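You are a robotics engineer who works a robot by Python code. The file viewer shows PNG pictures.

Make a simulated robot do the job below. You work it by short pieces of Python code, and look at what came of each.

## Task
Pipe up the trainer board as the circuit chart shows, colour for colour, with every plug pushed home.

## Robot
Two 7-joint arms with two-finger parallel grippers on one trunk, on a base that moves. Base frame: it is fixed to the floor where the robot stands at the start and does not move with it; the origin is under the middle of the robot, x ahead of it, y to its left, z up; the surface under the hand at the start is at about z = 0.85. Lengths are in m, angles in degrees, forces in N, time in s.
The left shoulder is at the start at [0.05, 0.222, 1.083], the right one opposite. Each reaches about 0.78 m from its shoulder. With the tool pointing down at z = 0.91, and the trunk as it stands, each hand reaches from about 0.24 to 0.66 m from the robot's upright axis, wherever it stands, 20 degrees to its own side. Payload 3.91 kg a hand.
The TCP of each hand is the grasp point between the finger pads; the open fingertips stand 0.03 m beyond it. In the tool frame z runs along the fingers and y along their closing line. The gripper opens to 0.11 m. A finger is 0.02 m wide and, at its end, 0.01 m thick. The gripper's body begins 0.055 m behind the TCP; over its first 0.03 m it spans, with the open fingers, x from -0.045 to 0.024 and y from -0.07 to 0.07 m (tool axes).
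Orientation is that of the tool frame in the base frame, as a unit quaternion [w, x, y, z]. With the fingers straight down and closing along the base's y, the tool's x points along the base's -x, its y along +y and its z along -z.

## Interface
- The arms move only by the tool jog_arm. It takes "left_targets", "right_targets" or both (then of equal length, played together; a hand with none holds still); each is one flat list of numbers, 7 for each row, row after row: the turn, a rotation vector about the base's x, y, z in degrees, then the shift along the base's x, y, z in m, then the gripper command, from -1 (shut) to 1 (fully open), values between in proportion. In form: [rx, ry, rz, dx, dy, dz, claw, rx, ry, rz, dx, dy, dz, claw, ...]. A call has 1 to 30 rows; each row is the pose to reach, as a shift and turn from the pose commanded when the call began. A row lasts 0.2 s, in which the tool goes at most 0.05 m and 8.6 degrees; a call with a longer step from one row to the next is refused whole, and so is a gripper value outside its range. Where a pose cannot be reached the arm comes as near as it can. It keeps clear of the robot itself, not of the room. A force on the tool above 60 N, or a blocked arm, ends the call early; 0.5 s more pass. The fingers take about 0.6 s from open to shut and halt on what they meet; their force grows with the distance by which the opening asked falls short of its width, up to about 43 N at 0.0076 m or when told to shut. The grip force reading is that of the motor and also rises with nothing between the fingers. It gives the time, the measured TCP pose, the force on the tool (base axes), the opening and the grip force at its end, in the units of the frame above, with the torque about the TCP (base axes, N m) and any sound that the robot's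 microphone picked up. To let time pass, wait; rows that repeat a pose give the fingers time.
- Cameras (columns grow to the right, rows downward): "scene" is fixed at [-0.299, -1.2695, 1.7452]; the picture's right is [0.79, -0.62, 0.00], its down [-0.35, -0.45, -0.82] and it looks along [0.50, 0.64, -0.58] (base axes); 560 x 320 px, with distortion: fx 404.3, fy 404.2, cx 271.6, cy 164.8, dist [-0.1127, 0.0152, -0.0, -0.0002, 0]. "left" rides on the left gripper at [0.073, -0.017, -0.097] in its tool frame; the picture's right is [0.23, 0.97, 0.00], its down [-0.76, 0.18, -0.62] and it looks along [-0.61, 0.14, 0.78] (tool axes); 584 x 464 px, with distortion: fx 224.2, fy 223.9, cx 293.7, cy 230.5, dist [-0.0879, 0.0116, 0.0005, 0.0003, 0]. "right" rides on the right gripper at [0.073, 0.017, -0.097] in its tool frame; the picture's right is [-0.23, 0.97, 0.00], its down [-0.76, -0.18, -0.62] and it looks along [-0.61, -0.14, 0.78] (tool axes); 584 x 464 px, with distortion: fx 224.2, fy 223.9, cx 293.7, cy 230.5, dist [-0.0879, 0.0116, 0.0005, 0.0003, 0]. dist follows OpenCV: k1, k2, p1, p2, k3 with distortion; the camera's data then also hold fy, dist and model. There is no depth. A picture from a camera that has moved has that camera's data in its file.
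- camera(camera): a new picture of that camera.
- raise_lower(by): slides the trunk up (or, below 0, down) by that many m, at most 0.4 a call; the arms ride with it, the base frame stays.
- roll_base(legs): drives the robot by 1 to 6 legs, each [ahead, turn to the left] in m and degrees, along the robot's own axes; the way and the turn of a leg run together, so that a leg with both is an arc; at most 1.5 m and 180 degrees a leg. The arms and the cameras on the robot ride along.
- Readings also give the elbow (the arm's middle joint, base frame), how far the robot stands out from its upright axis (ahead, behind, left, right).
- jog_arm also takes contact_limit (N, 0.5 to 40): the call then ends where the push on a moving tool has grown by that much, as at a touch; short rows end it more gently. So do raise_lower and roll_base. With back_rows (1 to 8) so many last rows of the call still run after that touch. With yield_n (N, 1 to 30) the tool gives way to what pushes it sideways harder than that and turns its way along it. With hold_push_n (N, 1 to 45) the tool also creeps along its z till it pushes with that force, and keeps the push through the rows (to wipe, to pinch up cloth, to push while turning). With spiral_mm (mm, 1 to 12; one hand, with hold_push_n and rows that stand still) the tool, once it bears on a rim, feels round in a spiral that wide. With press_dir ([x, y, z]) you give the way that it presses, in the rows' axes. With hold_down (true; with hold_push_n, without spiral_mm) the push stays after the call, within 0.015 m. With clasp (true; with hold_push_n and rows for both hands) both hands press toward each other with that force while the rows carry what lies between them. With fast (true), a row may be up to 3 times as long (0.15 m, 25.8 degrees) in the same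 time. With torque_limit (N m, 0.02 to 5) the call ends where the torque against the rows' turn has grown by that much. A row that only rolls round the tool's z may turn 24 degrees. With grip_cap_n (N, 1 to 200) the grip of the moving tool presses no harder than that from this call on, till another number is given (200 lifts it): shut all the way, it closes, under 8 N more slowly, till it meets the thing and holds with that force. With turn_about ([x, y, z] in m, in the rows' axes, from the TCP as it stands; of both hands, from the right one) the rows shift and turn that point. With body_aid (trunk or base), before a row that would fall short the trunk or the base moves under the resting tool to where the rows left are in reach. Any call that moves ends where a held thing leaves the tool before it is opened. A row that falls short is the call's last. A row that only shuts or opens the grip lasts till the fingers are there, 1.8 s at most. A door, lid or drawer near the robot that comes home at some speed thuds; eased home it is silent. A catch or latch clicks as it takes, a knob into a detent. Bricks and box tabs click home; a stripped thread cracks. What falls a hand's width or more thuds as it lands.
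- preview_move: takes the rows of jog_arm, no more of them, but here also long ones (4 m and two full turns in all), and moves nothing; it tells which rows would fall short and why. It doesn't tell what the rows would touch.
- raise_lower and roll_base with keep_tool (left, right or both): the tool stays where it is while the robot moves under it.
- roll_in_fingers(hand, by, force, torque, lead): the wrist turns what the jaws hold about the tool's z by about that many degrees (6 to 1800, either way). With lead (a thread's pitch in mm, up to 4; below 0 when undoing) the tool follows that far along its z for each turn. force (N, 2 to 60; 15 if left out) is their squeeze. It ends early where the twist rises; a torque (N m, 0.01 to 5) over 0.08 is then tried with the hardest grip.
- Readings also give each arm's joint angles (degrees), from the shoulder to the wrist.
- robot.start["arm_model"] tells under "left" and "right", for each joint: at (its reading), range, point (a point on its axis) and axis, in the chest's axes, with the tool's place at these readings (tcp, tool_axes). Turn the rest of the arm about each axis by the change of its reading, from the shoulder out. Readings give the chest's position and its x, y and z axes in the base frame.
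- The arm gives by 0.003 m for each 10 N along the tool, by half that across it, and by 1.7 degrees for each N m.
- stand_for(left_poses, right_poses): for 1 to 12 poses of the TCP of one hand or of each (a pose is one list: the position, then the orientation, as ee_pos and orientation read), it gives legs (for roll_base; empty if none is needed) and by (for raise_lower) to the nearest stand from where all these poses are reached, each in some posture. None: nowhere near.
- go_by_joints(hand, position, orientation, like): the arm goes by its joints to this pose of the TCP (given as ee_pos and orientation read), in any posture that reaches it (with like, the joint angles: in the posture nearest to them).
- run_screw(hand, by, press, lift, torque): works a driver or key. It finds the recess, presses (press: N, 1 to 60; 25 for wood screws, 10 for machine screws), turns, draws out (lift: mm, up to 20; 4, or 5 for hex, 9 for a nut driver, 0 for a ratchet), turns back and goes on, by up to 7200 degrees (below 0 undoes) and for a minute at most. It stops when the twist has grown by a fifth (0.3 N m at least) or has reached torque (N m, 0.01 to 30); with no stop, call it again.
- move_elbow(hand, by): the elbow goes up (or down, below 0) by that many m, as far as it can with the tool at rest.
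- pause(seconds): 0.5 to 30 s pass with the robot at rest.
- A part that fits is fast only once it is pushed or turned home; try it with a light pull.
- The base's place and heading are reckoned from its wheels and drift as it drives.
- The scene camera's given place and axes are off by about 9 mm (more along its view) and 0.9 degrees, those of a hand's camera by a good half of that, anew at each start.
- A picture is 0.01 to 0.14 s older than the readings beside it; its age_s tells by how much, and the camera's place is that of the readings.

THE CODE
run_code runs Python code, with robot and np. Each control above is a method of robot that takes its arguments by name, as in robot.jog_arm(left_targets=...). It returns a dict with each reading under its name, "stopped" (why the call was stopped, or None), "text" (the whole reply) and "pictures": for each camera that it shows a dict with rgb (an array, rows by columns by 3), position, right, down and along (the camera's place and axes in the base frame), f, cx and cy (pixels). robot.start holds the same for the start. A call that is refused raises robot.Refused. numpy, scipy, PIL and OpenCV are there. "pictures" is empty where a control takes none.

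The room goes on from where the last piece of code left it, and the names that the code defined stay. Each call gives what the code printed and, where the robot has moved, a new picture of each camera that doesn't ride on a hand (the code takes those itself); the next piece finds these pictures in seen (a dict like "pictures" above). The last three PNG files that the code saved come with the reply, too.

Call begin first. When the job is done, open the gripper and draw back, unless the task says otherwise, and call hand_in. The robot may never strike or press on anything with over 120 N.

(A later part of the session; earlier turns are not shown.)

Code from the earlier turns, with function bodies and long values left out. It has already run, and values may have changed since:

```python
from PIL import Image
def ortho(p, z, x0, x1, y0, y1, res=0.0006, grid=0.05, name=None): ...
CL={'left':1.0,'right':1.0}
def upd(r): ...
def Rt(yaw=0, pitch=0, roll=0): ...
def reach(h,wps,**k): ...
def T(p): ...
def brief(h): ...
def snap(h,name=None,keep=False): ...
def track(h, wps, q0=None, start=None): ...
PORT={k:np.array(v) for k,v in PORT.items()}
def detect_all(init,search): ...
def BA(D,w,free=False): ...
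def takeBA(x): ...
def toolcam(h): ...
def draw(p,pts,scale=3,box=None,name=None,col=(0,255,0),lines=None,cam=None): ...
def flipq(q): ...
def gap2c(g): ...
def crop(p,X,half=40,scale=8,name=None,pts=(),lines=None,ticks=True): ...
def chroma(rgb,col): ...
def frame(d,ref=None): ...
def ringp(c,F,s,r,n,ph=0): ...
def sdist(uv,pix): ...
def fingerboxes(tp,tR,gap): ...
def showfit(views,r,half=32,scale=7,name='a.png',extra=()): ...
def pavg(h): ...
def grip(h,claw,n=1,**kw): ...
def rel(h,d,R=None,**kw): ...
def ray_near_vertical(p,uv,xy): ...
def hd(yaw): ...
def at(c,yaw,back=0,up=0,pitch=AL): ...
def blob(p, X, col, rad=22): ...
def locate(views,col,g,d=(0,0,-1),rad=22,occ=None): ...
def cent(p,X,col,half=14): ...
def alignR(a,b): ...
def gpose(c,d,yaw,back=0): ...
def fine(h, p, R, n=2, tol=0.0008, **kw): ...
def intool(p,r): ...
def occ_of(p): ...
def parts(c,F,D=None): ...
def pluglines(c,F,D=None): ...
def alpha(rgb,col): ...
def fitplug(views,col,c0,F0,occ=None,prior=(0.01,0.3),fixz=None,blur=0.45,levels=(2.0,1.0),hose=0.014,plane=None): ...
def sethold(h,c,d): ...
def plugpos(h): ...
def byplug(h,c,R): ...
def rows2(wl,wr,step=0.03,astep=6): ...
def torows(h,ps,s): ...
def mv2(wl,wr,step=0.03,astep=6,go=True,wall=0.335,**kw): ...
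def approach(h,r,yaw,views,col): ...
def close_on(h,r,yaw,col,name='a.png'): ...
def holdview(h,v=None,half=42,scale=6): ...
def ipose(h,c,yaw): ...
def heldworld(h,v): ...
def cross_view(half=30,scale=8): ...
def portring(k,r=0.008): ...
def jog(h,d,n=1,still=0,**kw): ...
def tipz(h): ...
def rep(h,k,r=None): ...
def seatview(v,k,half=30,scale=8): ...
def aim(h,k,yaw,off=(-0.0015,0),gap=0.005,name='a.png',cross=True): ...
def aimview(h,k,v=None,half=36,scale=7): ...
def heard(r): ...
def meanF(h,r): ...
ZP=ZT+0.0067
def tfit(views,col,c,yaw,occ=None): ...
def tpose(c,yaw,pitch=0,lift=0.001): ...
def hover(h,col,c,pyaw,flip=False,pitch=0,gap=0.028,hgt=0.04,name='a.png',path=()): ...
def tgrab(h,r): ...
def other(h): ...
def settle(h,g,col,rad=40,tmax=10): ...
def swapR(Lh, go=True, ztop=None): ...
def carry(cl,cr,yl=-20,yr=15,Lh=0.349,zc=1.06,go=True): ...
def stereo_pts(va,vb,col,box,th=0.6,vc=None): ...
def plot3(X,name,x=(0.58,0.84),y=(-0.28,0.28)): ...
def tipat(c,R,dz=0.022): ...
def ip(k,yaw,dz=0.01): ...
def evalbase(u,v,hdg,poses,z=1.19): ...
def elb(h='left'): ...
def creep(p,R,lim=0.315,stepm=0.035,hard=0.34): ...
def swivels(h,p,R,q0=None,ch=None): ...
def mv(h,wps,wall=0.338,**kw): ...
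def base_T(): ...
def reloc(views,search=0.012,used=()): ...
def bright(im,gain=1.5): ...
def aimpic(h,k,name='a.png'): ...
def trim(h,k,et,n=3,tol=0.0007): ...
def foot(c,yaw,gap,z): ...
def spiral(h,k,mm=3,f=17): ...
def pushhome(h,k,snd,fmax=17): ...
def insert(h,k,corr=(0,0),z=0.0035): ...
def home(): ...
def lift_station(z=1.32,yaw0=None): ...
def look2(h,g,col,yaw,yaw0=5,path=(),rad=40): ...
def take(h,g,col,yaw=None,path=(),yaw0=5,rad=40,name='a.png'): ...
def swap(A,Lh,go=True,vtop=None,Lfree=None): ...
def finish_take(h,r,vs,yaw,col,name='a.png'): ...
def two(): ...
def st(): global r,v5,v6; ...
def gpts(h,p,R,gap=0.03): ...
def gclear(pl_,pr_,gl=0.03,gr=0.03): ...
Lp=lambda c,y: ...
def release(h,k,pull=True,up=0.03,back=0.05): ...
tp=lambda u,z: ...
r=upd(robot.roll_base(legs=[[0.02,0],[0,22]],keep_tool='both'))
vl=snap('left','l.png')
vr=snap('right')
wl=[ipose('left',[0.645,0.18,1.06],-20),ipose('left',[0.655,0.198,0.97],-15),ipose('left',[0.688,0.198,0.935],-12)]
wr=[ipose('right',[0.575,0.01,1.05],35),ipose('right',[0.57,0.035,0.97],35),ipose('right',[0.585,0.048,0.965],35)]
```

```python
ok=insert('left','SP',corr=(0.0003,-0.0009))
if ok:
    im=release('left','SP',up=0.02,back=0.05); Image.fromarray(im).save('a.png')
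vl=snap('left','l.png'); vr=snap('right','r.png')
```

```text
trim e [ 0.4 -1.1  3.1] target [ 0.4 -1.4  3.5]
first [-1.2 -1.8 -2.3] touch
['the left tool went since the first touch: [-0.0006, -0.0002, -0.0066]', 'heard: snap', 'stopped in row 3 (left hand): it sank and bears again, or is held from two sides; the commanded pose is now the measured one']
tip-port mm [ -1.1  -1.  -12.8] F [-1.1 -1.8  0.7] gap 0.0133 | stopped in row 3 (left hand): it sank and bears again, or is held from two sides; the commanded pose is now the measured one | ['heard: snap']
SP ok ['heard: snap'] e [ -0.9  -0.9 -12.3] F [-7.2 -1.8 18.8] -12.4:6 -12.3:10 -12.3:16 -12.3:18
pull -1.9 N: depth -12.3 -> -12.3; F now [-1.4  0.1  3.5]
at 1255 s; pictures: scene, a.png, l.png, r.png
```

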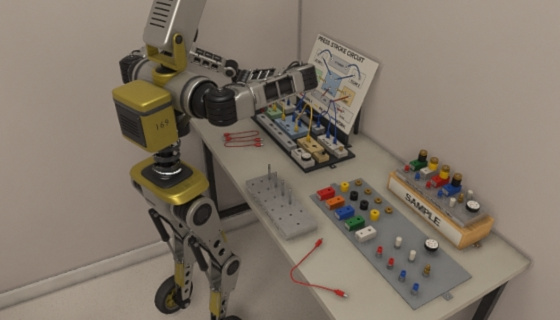

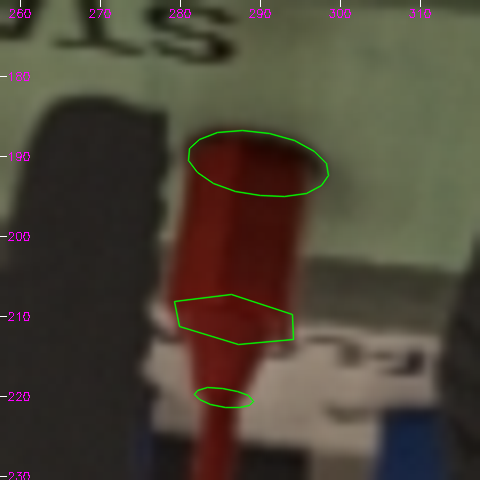

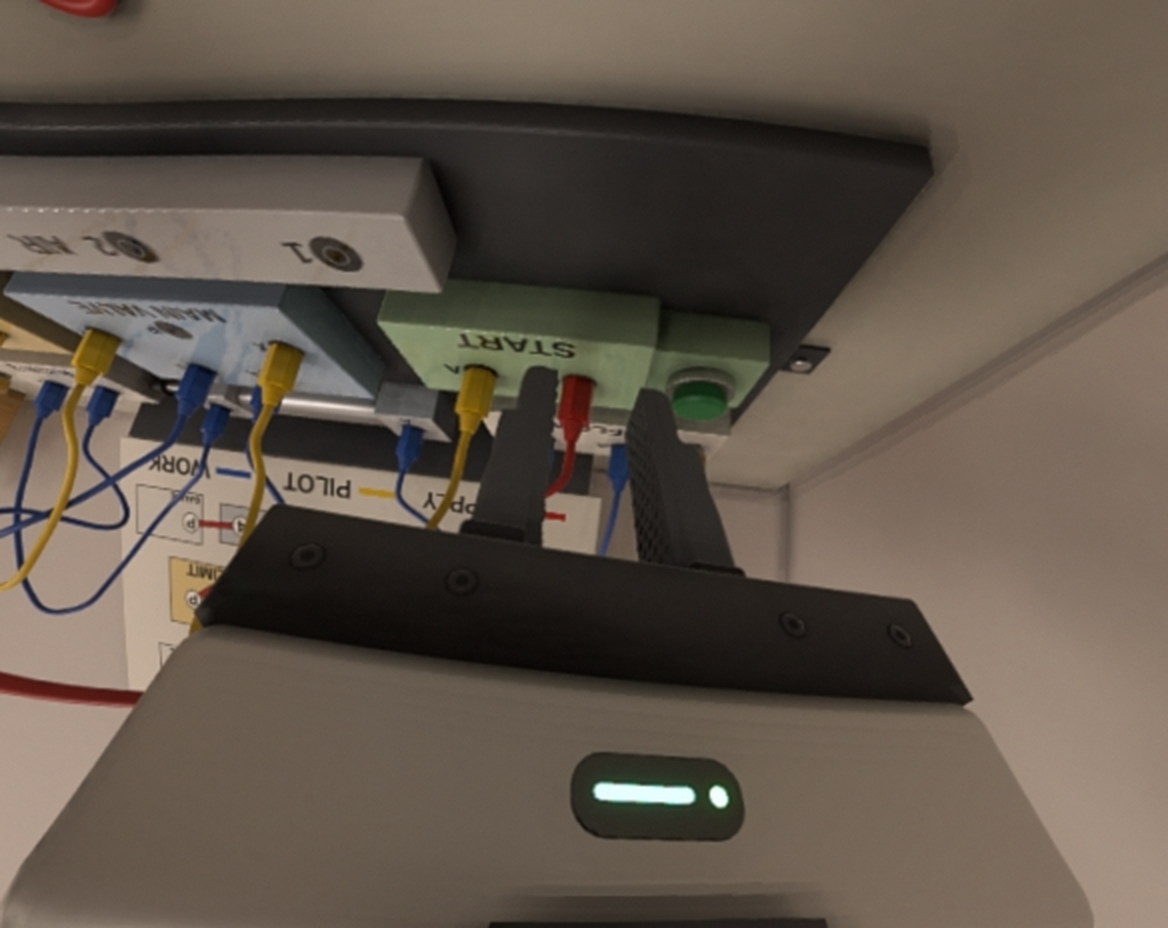

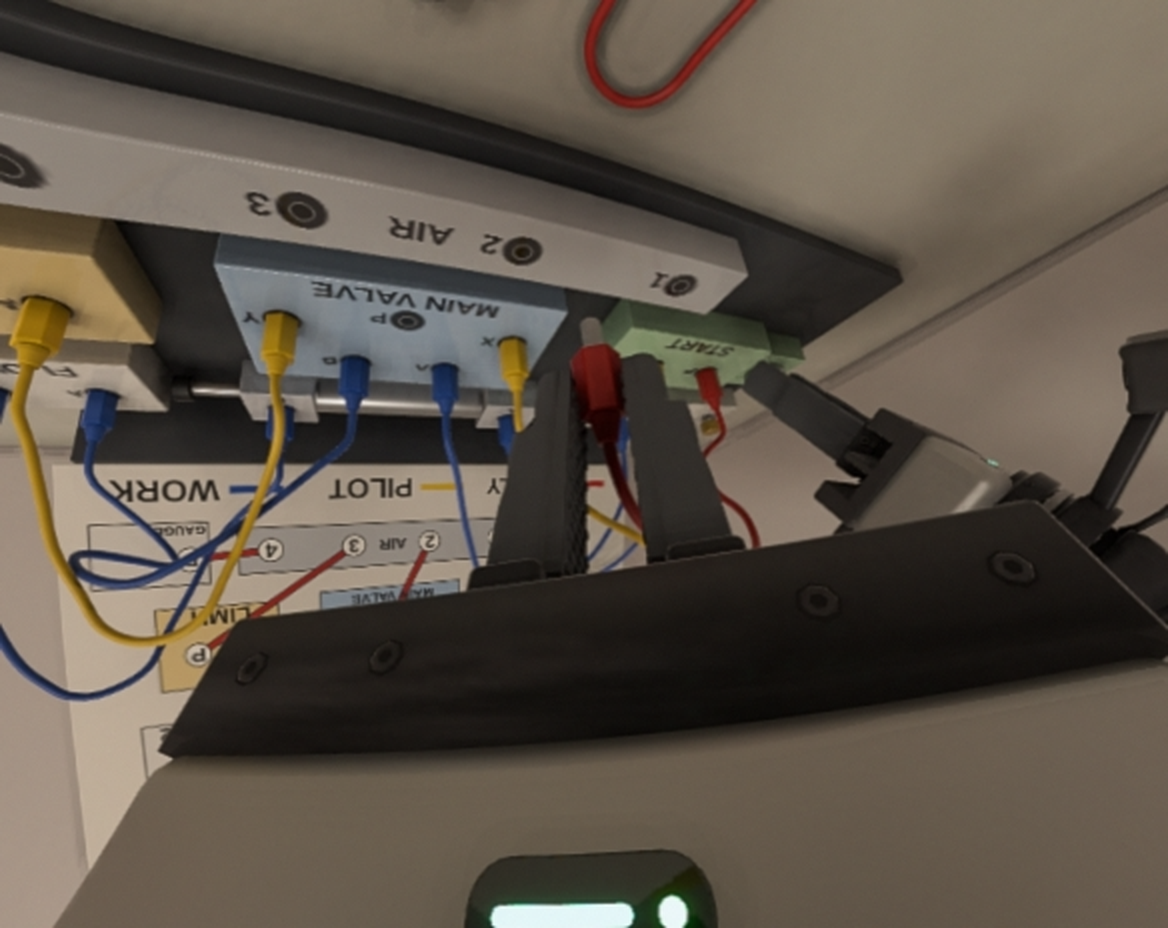

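```python
wl=[([0.635,0.228,0.97],Rt(-25,35)),([0.66,0.24,1.03],Rt(-42,36)),([0.675,0.24,1.08],Rt(-48,36))]
print(max(x[1][3:,1].max() for x in track('left',wl)), gclear(wl[-1],ipose('right',[0.618,0.121,0.95],28)))
mv('left',wl,step=0.015,contact_limit=3)
mv('right',[ipose('right',[0.60,0.095,0.945],30),ipose('right',[0.615,0.12,0.93],28)],step=0.012,contact_limit=3)
aim('right','A1',28,off=(0,-0.001)); aimpic('right','A1'); _=snap('left','l.png')
```

```text
0.33206938235012856 0.07589483539994911
left p [0.6744 0.2378 1.0802] z [ 0.39 -0.44 -0.81] y [ 0.74  0.67 -0.  ] F [-0.2  0.2 -0.5] gap 0.0263 gf 0.2 J [90, 29, -88, 50, 118, -68, -53] elb [0.32 0.3  1.22] stop None
right p [0.6074 0.1153 0.9545] z [ 0.51  0.28 -0.82] y [-0.47  0.88  0.  ] F [-0.6 -1.   0.1] gap 0.0133 gf 42.9 J [86, 1, -107, 80, 52, -66, 87] elb [ 0.55 -0.21  1.2 ] stop None
fine err [-0.6  0.1  0.5] deg 0.52
tip-port mm [-0.1 -0.7  5.5] F [ 0.7 -0.7 -0.6] gap 0.0133 | None | []
at 1267 s; pictures: scene, a.png, l.png
```

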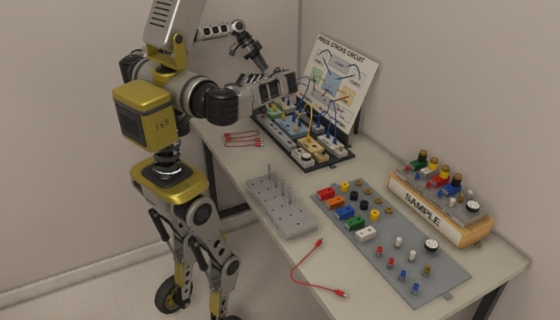

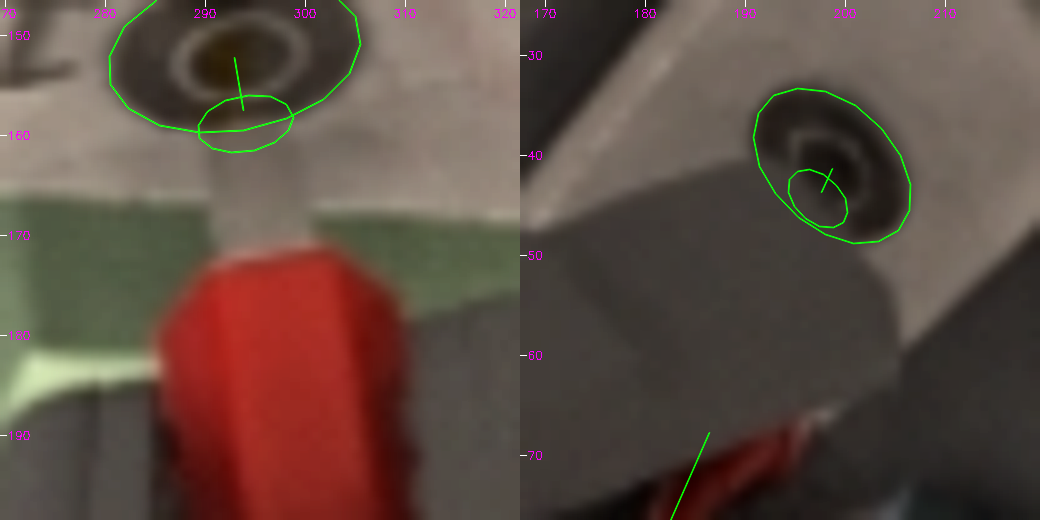

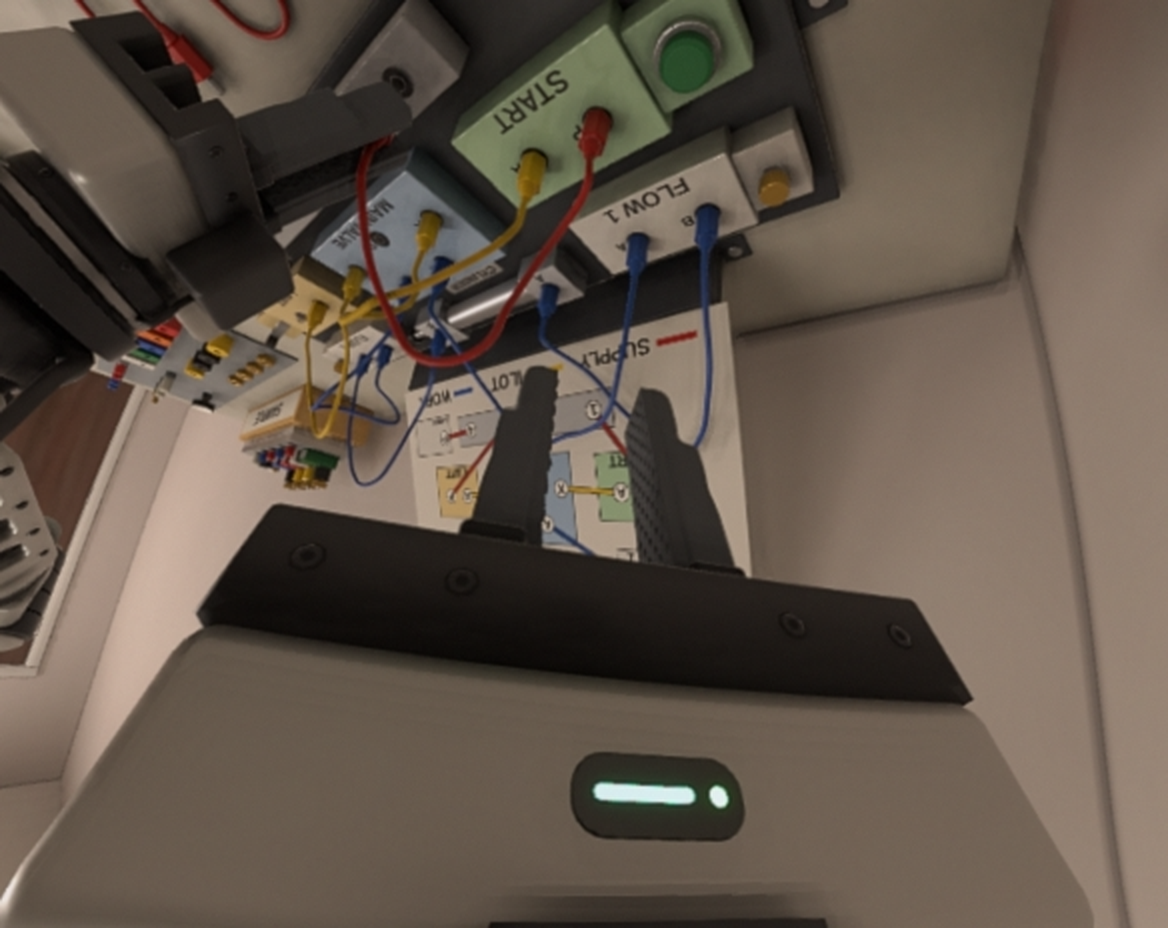

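```python
ok=insert('right','A1',corr=(0.0,0.0))
if ok:
    im=release('right','A1',up=0.02,back=0.05); Image.fromarray(im).save('a.png')
vl=snap('left','l.png'); vr=snap('right','r.png')
```

```text
trim e [-0.6 -1.1  2.8] target [-0.1 -0.7  3.5]
first [-0.8 -1.3 -1.6] touch
['the right tool went since the first touch: [-0.0017, -0.0014, -0.0063]', 'heard: snap', 'stopped in row 3 (right hand): it sank and bears again, or is held from two sides; the commanded pose is now the measured one']
tip-port mm [ -0.3  -0.8 -11.1] F [-0.8 -2.3 -1.3] gap 0.0133 | stopped in row 3 (right hand): it sank and bears again, or is held from two sides; the commanded pose is now the measured one | ['heard: snap']
A1 ok ['heard: snap'] e [  0.2  -0.8 -11.1] F [-1.5 -4.6 17.2] -11.4:5 -11.6:9 -11.1:17
pull -2.8 N: depth -11.1 -> -11.7; F now [-0.7 -2.3  4.8]
at 1287 s; pictures: scene, a.png, l.png, r.png
```

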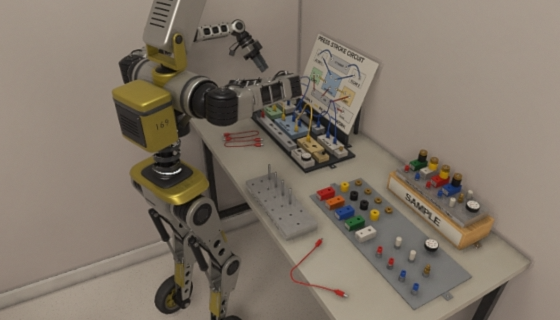

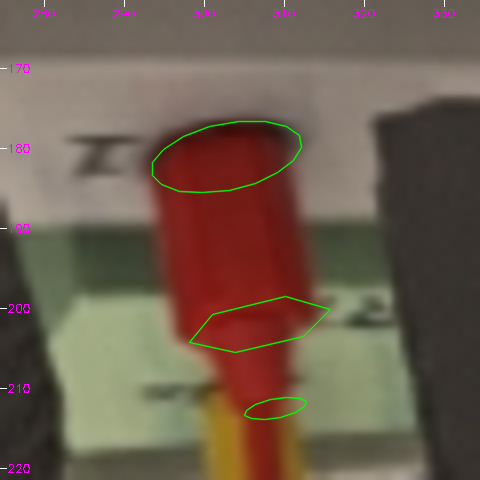

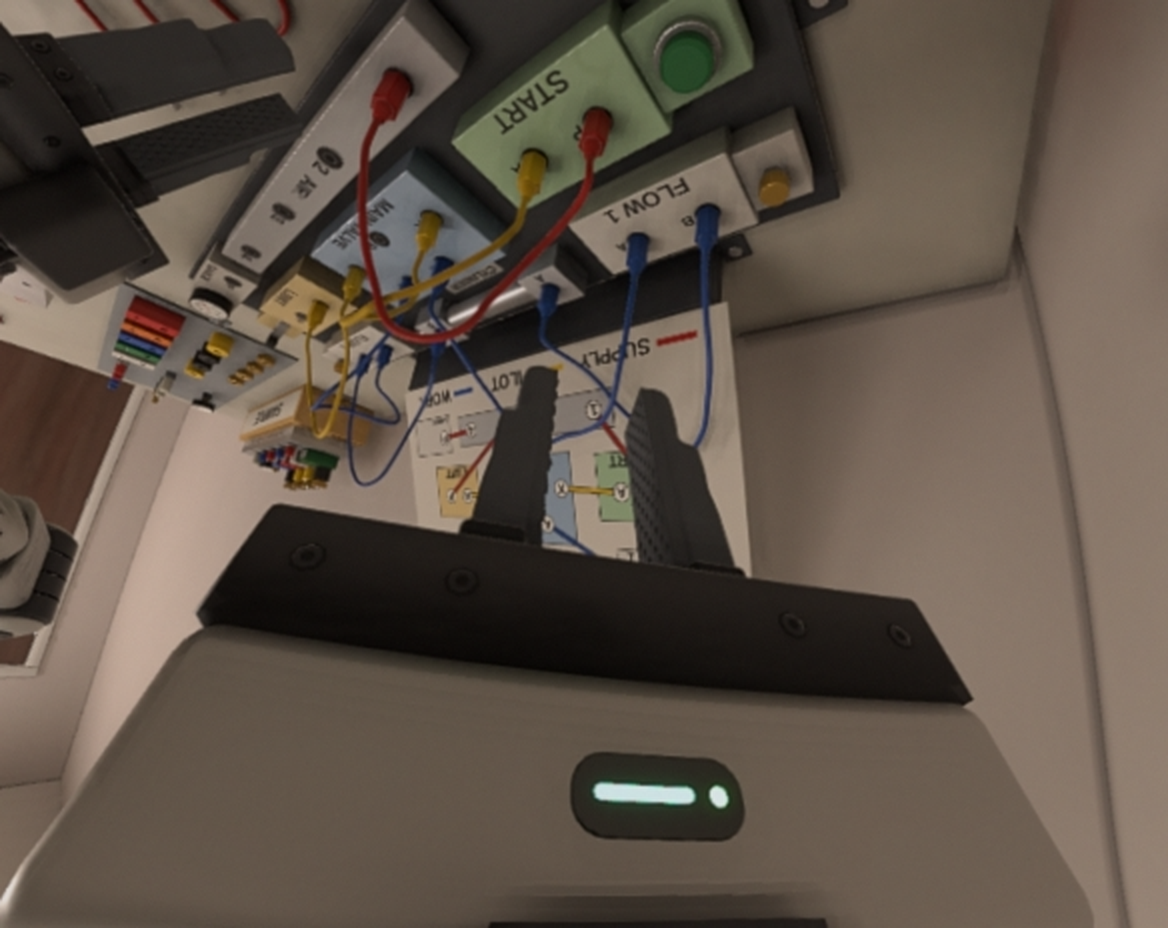

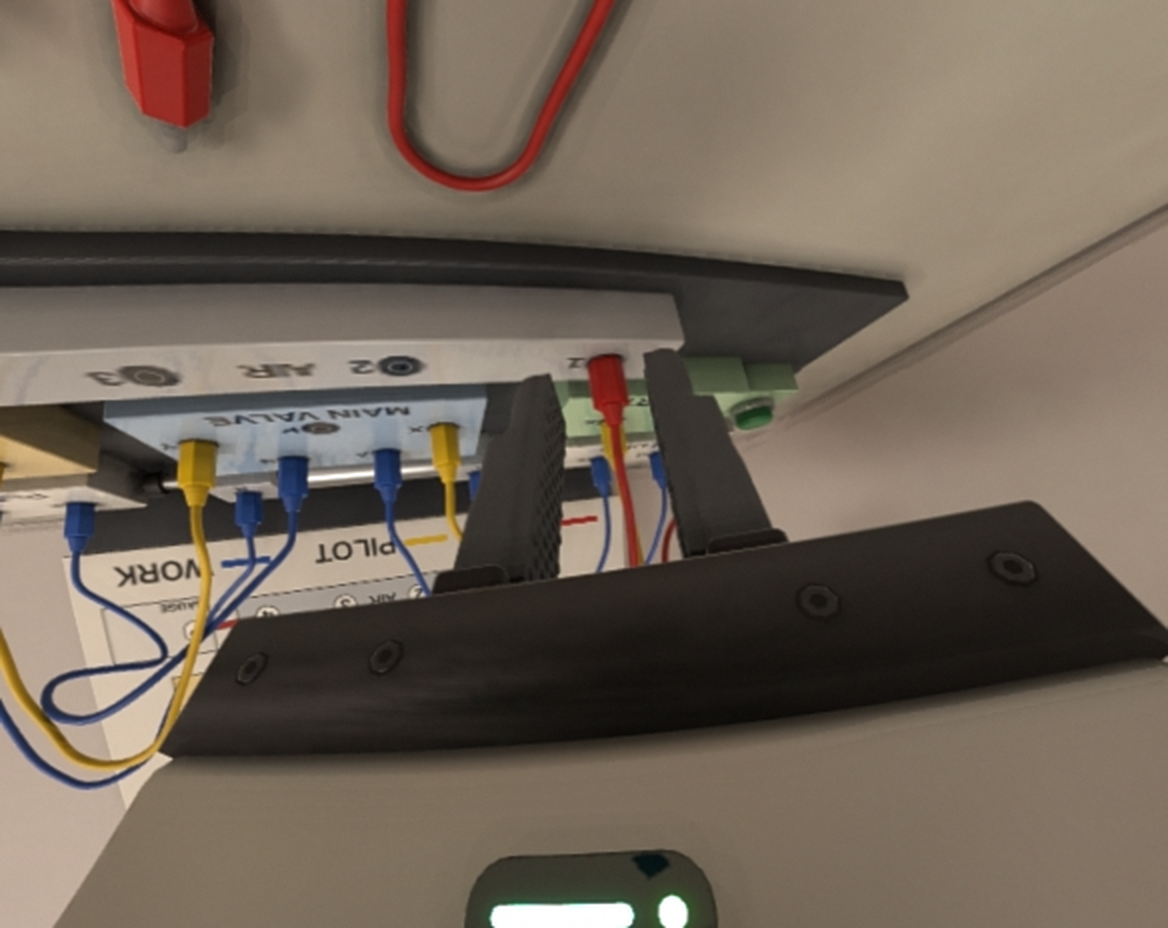

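```python
mv('right',[([0.54,0.06,0.97],Rt(28,30)),([0.52,0.0,1.04],Rt(30,5))],step=0.02,contact_limit=4)
upd(robot.pause(seconds=0.5)); vr=snap('right')
_=ortho(vr,0.856,0.36,0.64,-0.15,0.2,res=0.0004,name='a.png')
for c in ([0.426,0.068],[0.433,0.104]):
  for yaw in (-2,177):
    w=[([0.47,0.04,1.02],Rt(15+yaw/2,0)),(tpose(c+[ZP],yaw,0)[0]+[0,0,0.04],Rt(yaw,0)),tpose(c+[ZP],yaw,0)]
    print(c,yaw,reach('right',w),np.round(track('right',w)[-1][0]))
```

```text
right p [ 0.5193 -0.0019  1.0396] z [ 0.07  0.04 -1.  ] y [-0.5   0.87  0.  ] F [0.  0.  0.2] gap 0.0264 gf 0.0 J [91, 18, -90, 103, 86, -89, 78] elb [ 0.57 -0.29  1.23] stop None
[0.426, 0.068] -2 (True, 'every row is in reach') [  75.   -3. -103.   87.   75.  -77.  117.]
[0.426, 0.068] 177 (True, 'every row is in reach') [  77.   -4. -106.   87.   78.  -75.  -61.]
[0.433, 0.104] -2 (True, 'every row is in reach') [  74.   -9. -102.   75.   77.  -77.  112.]
[0.433, 0.104] 177 (True, 'every row is in reach') [  76.  -10. -105.   75.   80.  -75.  -67.]
at 1294 s; pictures: scene, a.png
```

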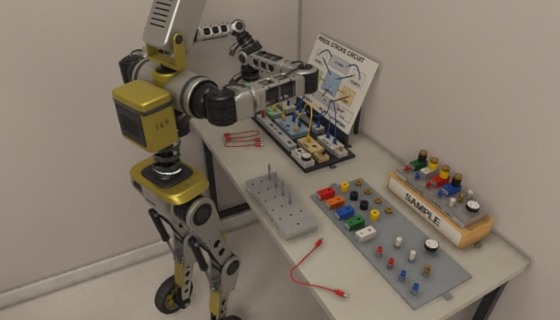

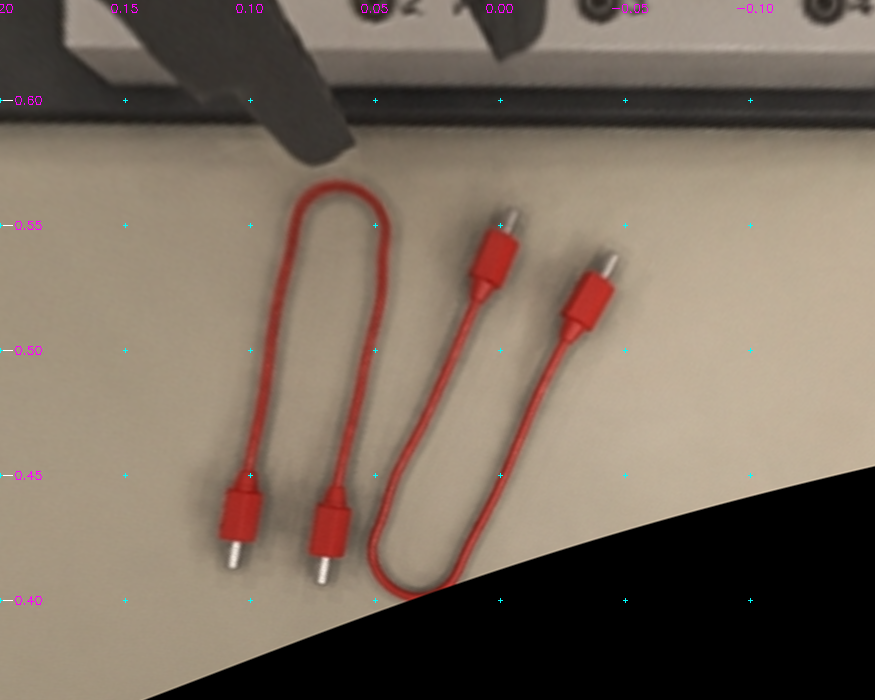

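```python
r=hover('right','r',(0.434,0.104),173,path=[([0.47,0.04,1.02],Rt(100,0))])
```

```text
right p [0.4338 0.1039 0.9203] z [-0.  0. -1.] y [-0.12 -0.99 -0.  ] F [-0.1  0.1  1.1] gap 0.0282 gf 0.1 J [81, -9, -102, 78, 84, -78, -62] elb [ 0.52 -0.16  1.18] stop None
table plug [0.4324 0.1014 0.8567] yaw 170.0 err 0.066
at 1299 s; pictures: scene, a.png
```

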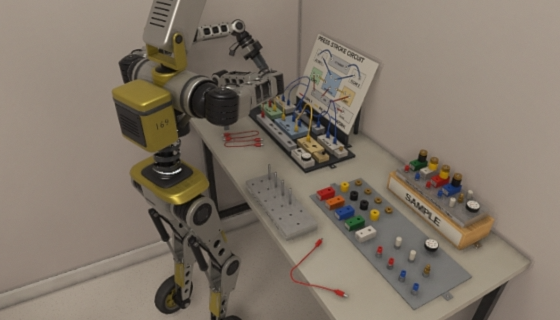

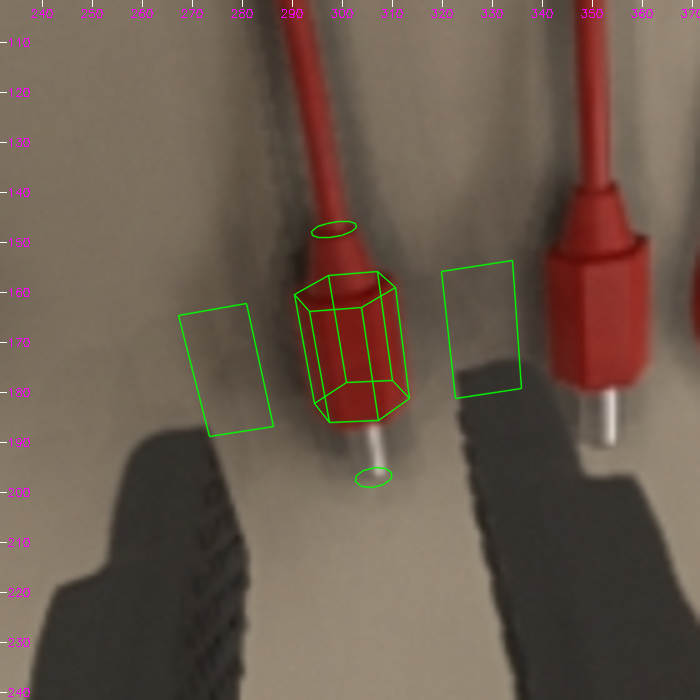

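```python
CL['right']=gap2c(0.024)
ok=tgrab('right',r); print(ok)
if ok:
    B=lambda c,y,p:byplug('right',c,Rt(y,p))
    w=[B([0.435,0.10,0.95],170,0),B([0.46,0.08,1.05],135,5),B([0.48,0.05,1.15],90,25),B([0.51,-0.02,1.25],55,48),B([0.54,-0.10,1.31],40,64)]
    print(reach('right',w))
    mv('right',w,step=0.02,astep=5)
    upd(robot.pause(seconds=1.0)); vl=snap('left','l.png')
```

```text
fine err [ 0.8  1.1 -0.8] deg 0.12
down [ 0.8  0.1 -0.5] False
right p [0.4323 0.1003 0.8816] z [-0. -0. -1.] y [-0.17 -0.98  0.  ] F [ 0.1 -0.1  0.7] gap 0.0134 gf 43.7 J [77, -9, -105, 76, 80, -74, -60] elb [ 0.51 -0.17  1.15] stop None
hold right [0.0001 0.     0.0245] alpha -90.0
True
(True, 'every row is in reach')
right p [ 0.5241 -0.1121  1.3182] z [ 0.69  0.58 -0.44] y [-0.64  0.77 -0.  ] F [ 0.1 -0.1 -1.6] gap 0.0134 gf 43.3 J [117, 50, -66, 139, 74, -88, 74] elb [ 0.52 -0.47  1.33] stop None
at 1312 s; pictures: scene, l.png
```

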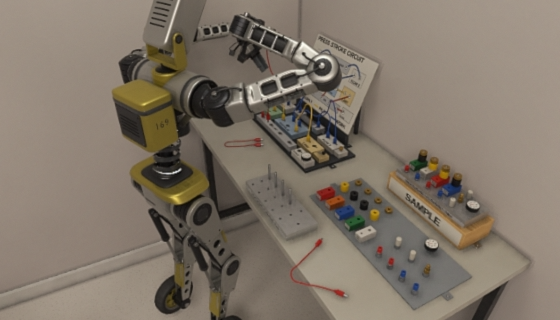

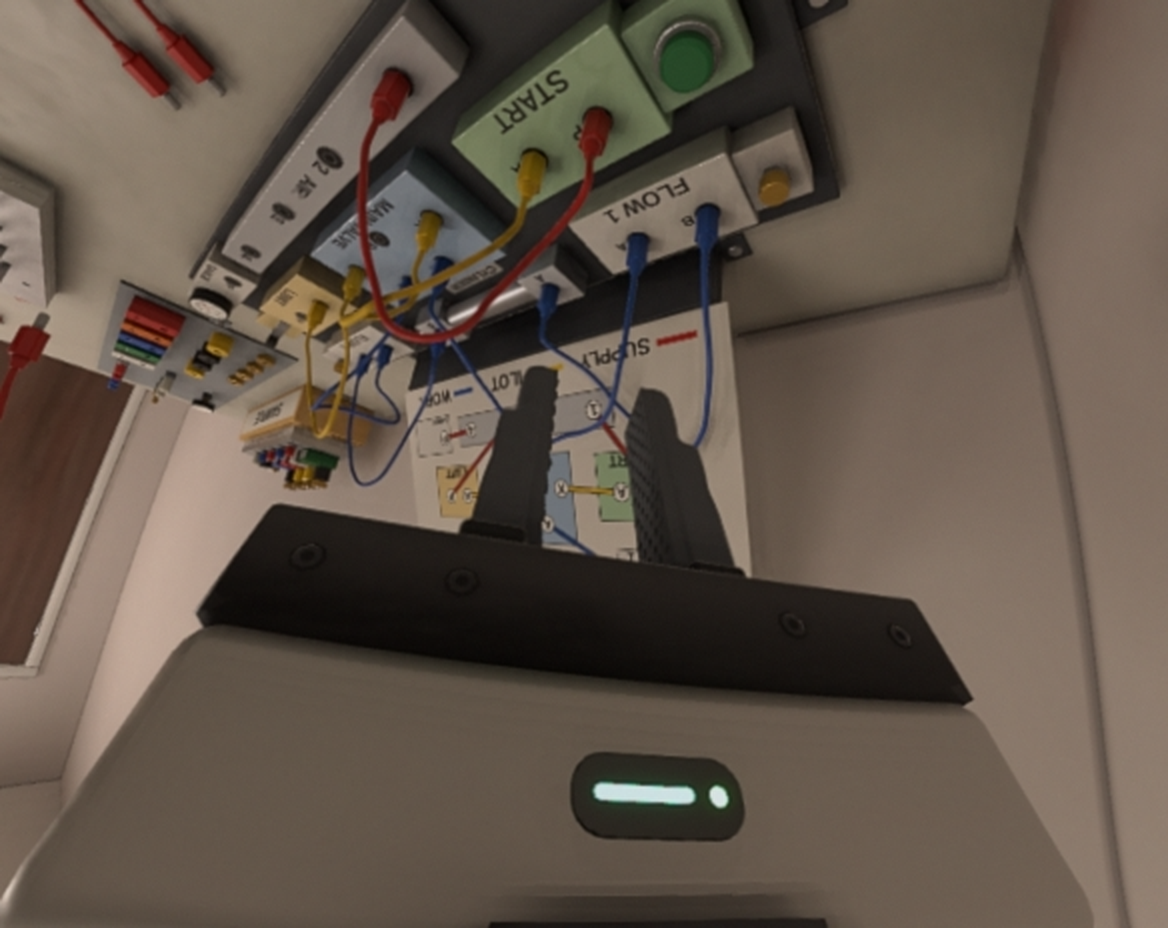

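```python
mv('left',[([0.66,0.18,1.11],Rt(-42,32)),([0.615,0.05,1.11],Rt(-35,28))],step=0.025)
(u,v),hg=base_T()
r=upd(robot.roll_base(legs=[[0,-hg],[0.126-u,0]],keep_tool='both')); print(r['stopped'],base_T()); brief('left')
mv('right',byplug('right',[0.59,-0.14,1.32],Rt(25,68)),step=0.015,astep=4)
upd(robot.pause(seconds=1.0)); vl=snap('left','l.png'); reloc([vl])
```

```text
left p [0.6185 0.0497 1.1078] z [ 0.39 -0.27 -0.88] y [0.57 0.82 0.  ] F [ 0.5  0.7 -0.3] gap 0.0263 gf 0.0 J [108, 24, -105, 91, 103, -55, 8] elb [0.32 0.28 1.3 ] stop None
None (array([ 0.13309628, -0.14625905]), -0.5)
left p [0.6186 0.0511 1.1082] z [ 0.39 -0.27 -0.88] y [0.57 0.82 0.  ] F [-1.1  1.2 -0.5] gap 0.0263 gf 0.1 J [117, 56, -113, 110, 95, -58, 18] elb [0.35 0.31 1.3 ] stop None
right p [ 0.5707 -0.1492  1.331 ] z [ 0.84  0.4  -0.37] y [-0.42  0.91  0.  ] F [ 0.2  0.2 -0.7] gap 0.0134 gf 43.6 J [111, 30, -73, 120, 57, -78, 70] elb [ 0.42 -0.5   1.33] stop None
n 6 of 6 shift mm [ 0.3 -1.3] turn -0.18 rms 0.07
at 1324 s; pictures: scene, l.png
```

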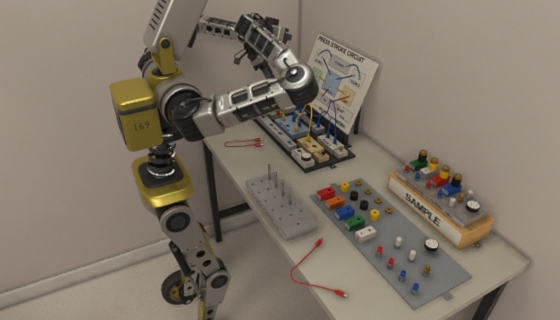

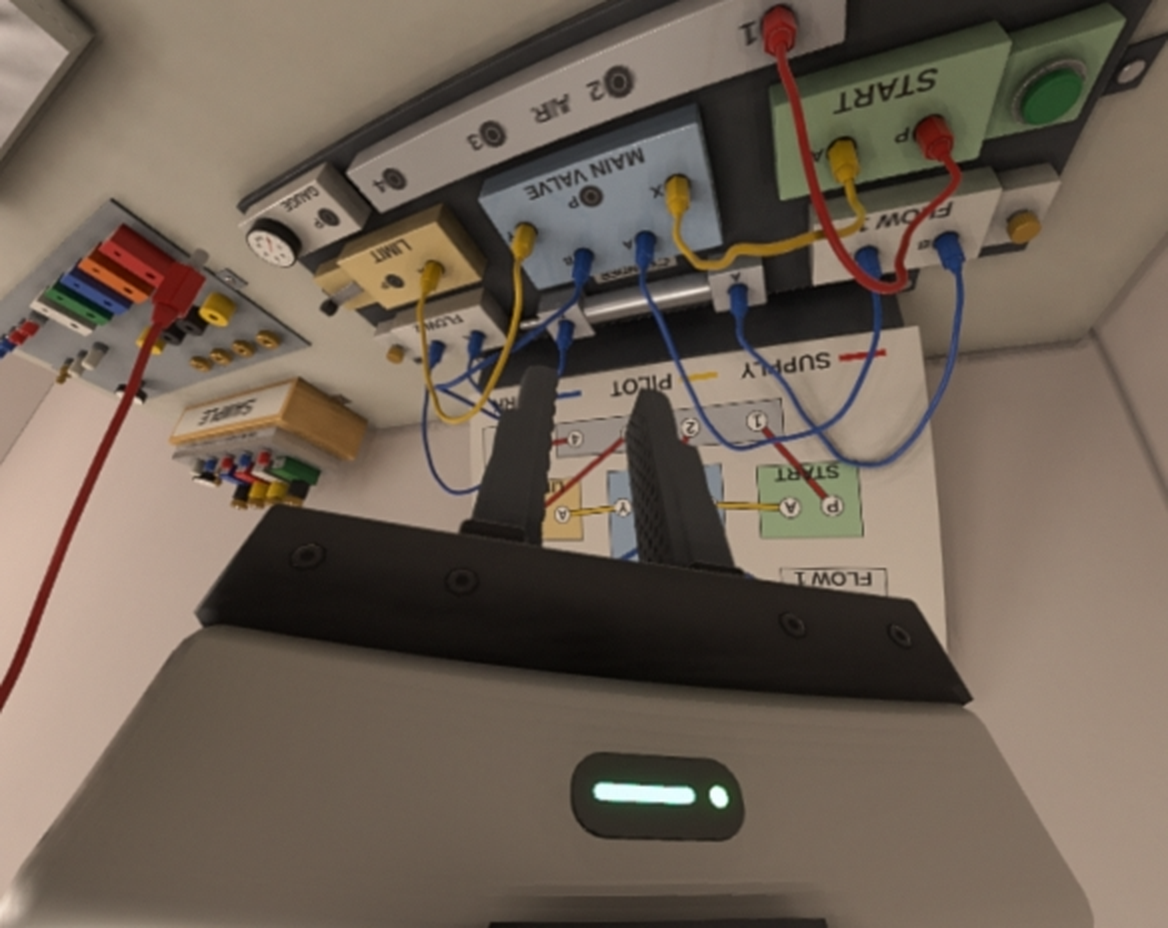

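```python
take('left',plugpos('right')+[-0.016,-0.002,-0.285],'r')
print(plugpos('right')-plugpos('left'))
g=swap('right',0.287); print(g)
upd(robot.pause(seconds=1.0)); vr=snap('right'); _=draw(vr,[g],1.5,name='b.png')
```

```text
settled after 3 px 288 223 s 0.76
plug [ 0.5695 -0.1372  1.0347] d [-0.002  0.116 -0.993] tilt 6.7 err 0.071
guess off [-6.  4. -2.]
fine err [-0.9 -0.3 -0.7] deg 0.55
moved [-0.5  0.  -0.3] d [-0.009  0.117 -0.993] err 0.085 in tool [[0.0047, 0.0008, 0.025], [0.576, -0.0062, 0.8174]]
left p [ 0.5642 -0.13    1.0587] z [ 0.21 -0.44 -0.88] y [0.93 0.36 0.04] F [ 0.2 -0.9  0.5] gap 0.0119 gf 43.2 J [111, 31, -114, 110, 96, -44, 8] elb [0.43 0.21 1.31] stop None
hold left [0.0048 0.     0.025 ] alpha 35.2
[ 0.02306145 -0.00232249  0.28736408]
span 0.190..0.270 end 0.210; rows 23 left elbow v 0.253
left p [ 0.5812 -0.066   1.2321] z [ 0.06 -0.37 -0.93] y [ 0.98  0.18 -0.  ] F [ 0.8 -0.5 -0.2] gap 0.0119 gf 43.2 J [122, 35, -99, 92, 125, -78, -23] elb [0.39 0.23 1.36] stop None
right p [ 0.5785 -0.2069  1.0725] z [-0.02  0.09 -1.  ] y [ 0.98  0.17 -0.  ] F [ 0.4 -0.4  0.8] gap 0.0134 gf 42.7 J [101, 26, -97, 93, 102, -83, 146] elb [ 0.45 -0.48  1.27] stop None
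right p [ 0.5785 -0.207   1.0725] z [-0.02  0.09 -1.  ] y [ 0.98  0.17 -0.  ] F [0.  0.4 0.1] gap 0.0405 gf 0.1 J [101, 26, -97, 93, 102, -83, 146] elb [ 0.45 -0.48  1.27] stop None
[ 0.59732552 -0.11538662  1.00744136]
at 1346 s; pictures: scene, a.png, b.png
```

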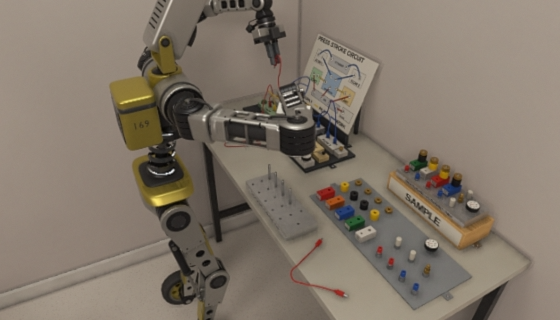

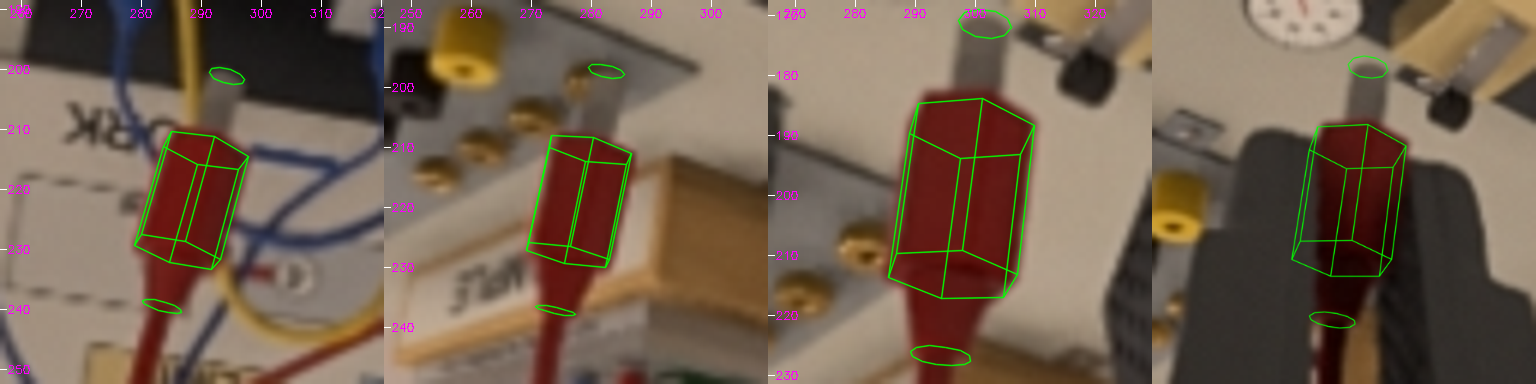

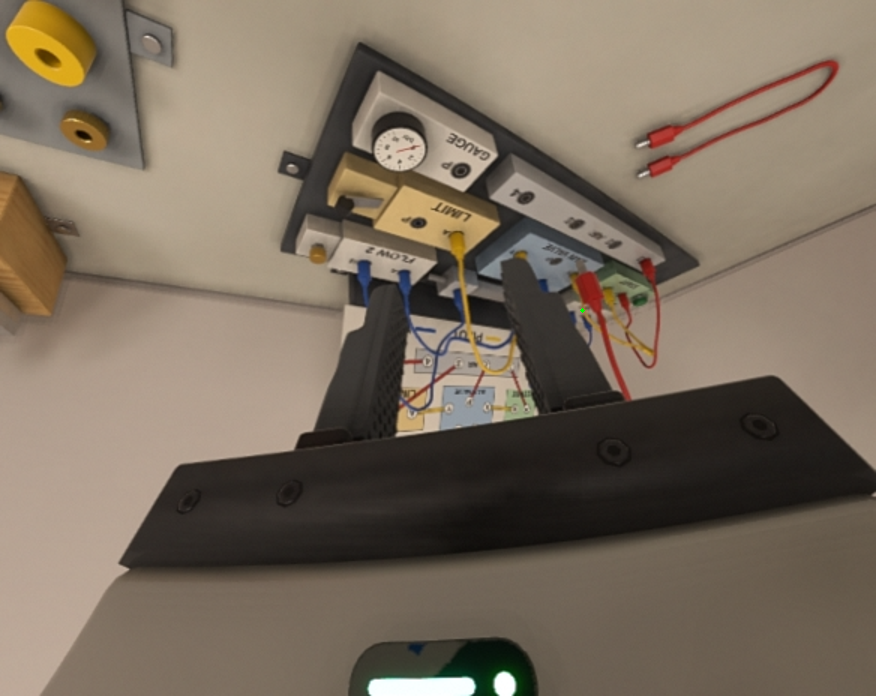

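```python
take('right',g+[-0.012,-0.005,0],'r',yaw=62)
print(plugpos('right')-plugpos('left'))
```

```text
settled after 3 px 306 213 s 0.77
plug [ 0.5836 -0.1234  0.9972] d [ 0.022 -0.098 -0.995] tilt 5.8 err 0.073
guess off [ -2.  -3. -10.]
fine err [-0.8 -1.4 -0.7] deg 0.30
moved [-0.2 -0.2 -0.6] d [ 0.021 -0.104 -0.994] err 0.105 in tool [[0.0036, 0.0, 0.0264], [0.5805, 0.0025, 0.8143]]
fine err [1.4 1.  0.5] deg 0.46
right p [ 0.5804 -0.1289  1.0206] z [ 0.28  0.41 -0.86] y [-0.88  0.47 -0.06] F [0.2 0.2 0. ] gap 0.0132 gf 43.2 J [96, 26, -104, 106, 77, -50, 23] elb [ 0.45 -0.48  1.25] stop None
hold right [0.0065 0.     0.025 ] alpha 34.6
[ 0.00276992 -0.05296056 -0.21157218]
at 1356 s; pictures: scene, a.png
```

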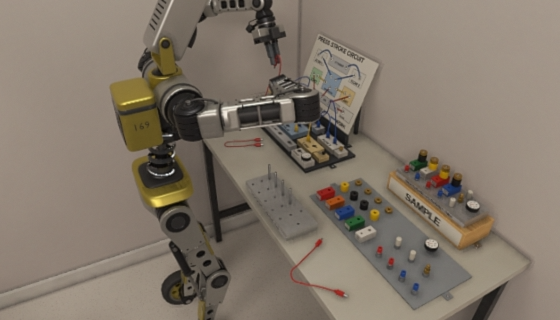

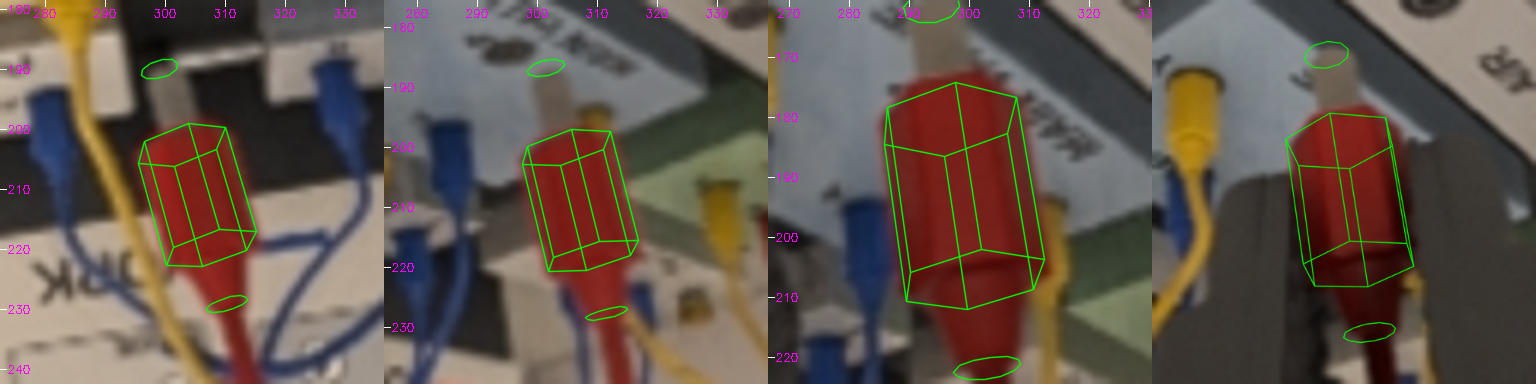

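```python
mv2([ipose('left',[0.59,-0.035,1.15],-62),ipose('left',[0.595,-0.005,1.06],-35)],[ipose('right',[0.585,-0.178,1.03],55),ipose('right',[0.575,-0.18,1.04],38)])
for y in (15,25,35,45):
    print(y,robot.stand_for(right_poses=[toq(*ipose('right',PORT['A2']+[0,0,0.01],y))])['text'] if 'toq' in globals() else '', end=' ')
    w=[ipose('right',[0.57,-0.1,0.96],30),ipose('right',PORT['A2']+[0,0,0.04],y),ipose('right',PORT['A2']+[0,0,0.005],y)]
    print(np.round(track('right',w)[-1][0]))
print([j for j in robot.start['arm_model']['right']['range']])
```

```text
span 0.173..0.203 end 0.177; rows 9 left elbow v 0.306
left p [0.586  0.0028 1.0851] z [ 0.48 -0.32 -0.82] y [0.57 0.82 0.01] F [ 0.5 -0.2 -0.9] gap 0.0119 gf 43.4 J [117, 54, -119, 123, 77, -47, 40] elb [0.35 0.31 1.31] stop None
right p [ 0.5682 -0.1845  1.0669] z [ 0.45  0.35 -0.82] y [-0.62  0.79  0.  ] F [0.3 0.1 0.5] gap 0.0132 gf 43.2 J [100, 37, -102, 120, 66, -58, 55] elb [ 0.42 -0.53  1.26] stop None
15  [  76.  -18. -106.   61.   48.  -63.   80.]
25  [  77.  -15. -107.   65.   50.  -57.   72.]
35  [  78.  -11. -107.   67.   53.  -51.   61.]
45  [  79.   -9. -108.   67.   59.  -45.   48.]
[[-66.0, 170.0], [-23.0, 147.0], [-147.0, 147.0], [2.0, 144.0], [-164.0, 164.0], [-115.0, 115.0], [-172.0, 172.0]]
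at 1359 s; pictures: scene
```

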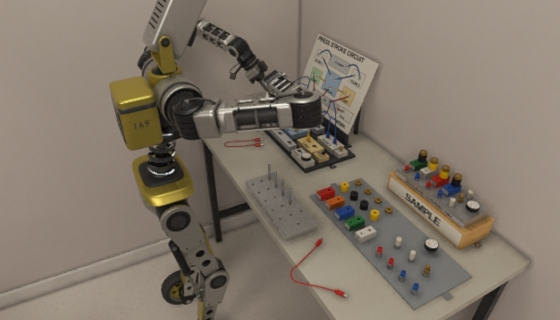

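```python
r=upd(robot.roll_base(legs=[[0,12]],keep_tool='both')); print(r['stopped'],base_T())
upd(robot.pause(seconds=0.5)); vl=snap('left'); vr=snap('right'); reloc([vl,vr])
wl=[ipose('left',[0.61,0.0,0.98],-18),ipose('left',[0.635,0.003,0.945],-10),ipose('left',[0.672,0.002,0.935],-8)]
wr=[ipose('right',[0.56,-0.17,0.99],38),ipose('right',[0.56,-0.16,0.97],38),ipose('right',[0.575,-0.15,0.965],40)]
print([round(gclear(a,b,0.013,0.013),3) for a,b in zip(wl,wr)])
mv2(wl,wr,step=0.02)
aim('left','MP',-8,off=(0,-0.001)); aimpic('left','MP'); _=snap('right','r.png')
```

```text
None (array([ 0.12955439, -0.1457847 ]), 11.8)
n 12 of 12 shift mm [-0.5 -1.8] turn -0.20 rms 0.27
[np.float64(0.071), np.float64(0.074), np.float64(0.068)]
span 0.176..0.183 end 0.183; rows 10 left elbow v 0.284
left p [0.663  0.0024 0.9574] z [ 0.57 -0.08 -0.82] y [ 0.14  0.99 -0.  ] F [ 0.4 -1.5  0.1] gap 0.0119 gf 42.3 J [95, 20, -118, 90, 58, -46, 70] elb [0.4  0.22 1.24] stop None
right p [ 0.5698 -0.1565  0.9903] z [ 0.44  0.37 -0.82] y [-0.64  0.77  0.  ] F [ 0.1 -0.2 -0.1] gap 0.0132 gf 43.0 J [91, 46, -108, 126, 48, -57, 66] elb [ 0.48 -0.5   1.22] stop None
fine err [-0.1  0.5  0.4] deg 0.22
tip-port mm [-0.2 -0.4  5.4] F [ 0.3 -0.7 -0.6] gap 0.0119 | None | []
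at 1366 s; pictures: scene, a.png, r.png
```

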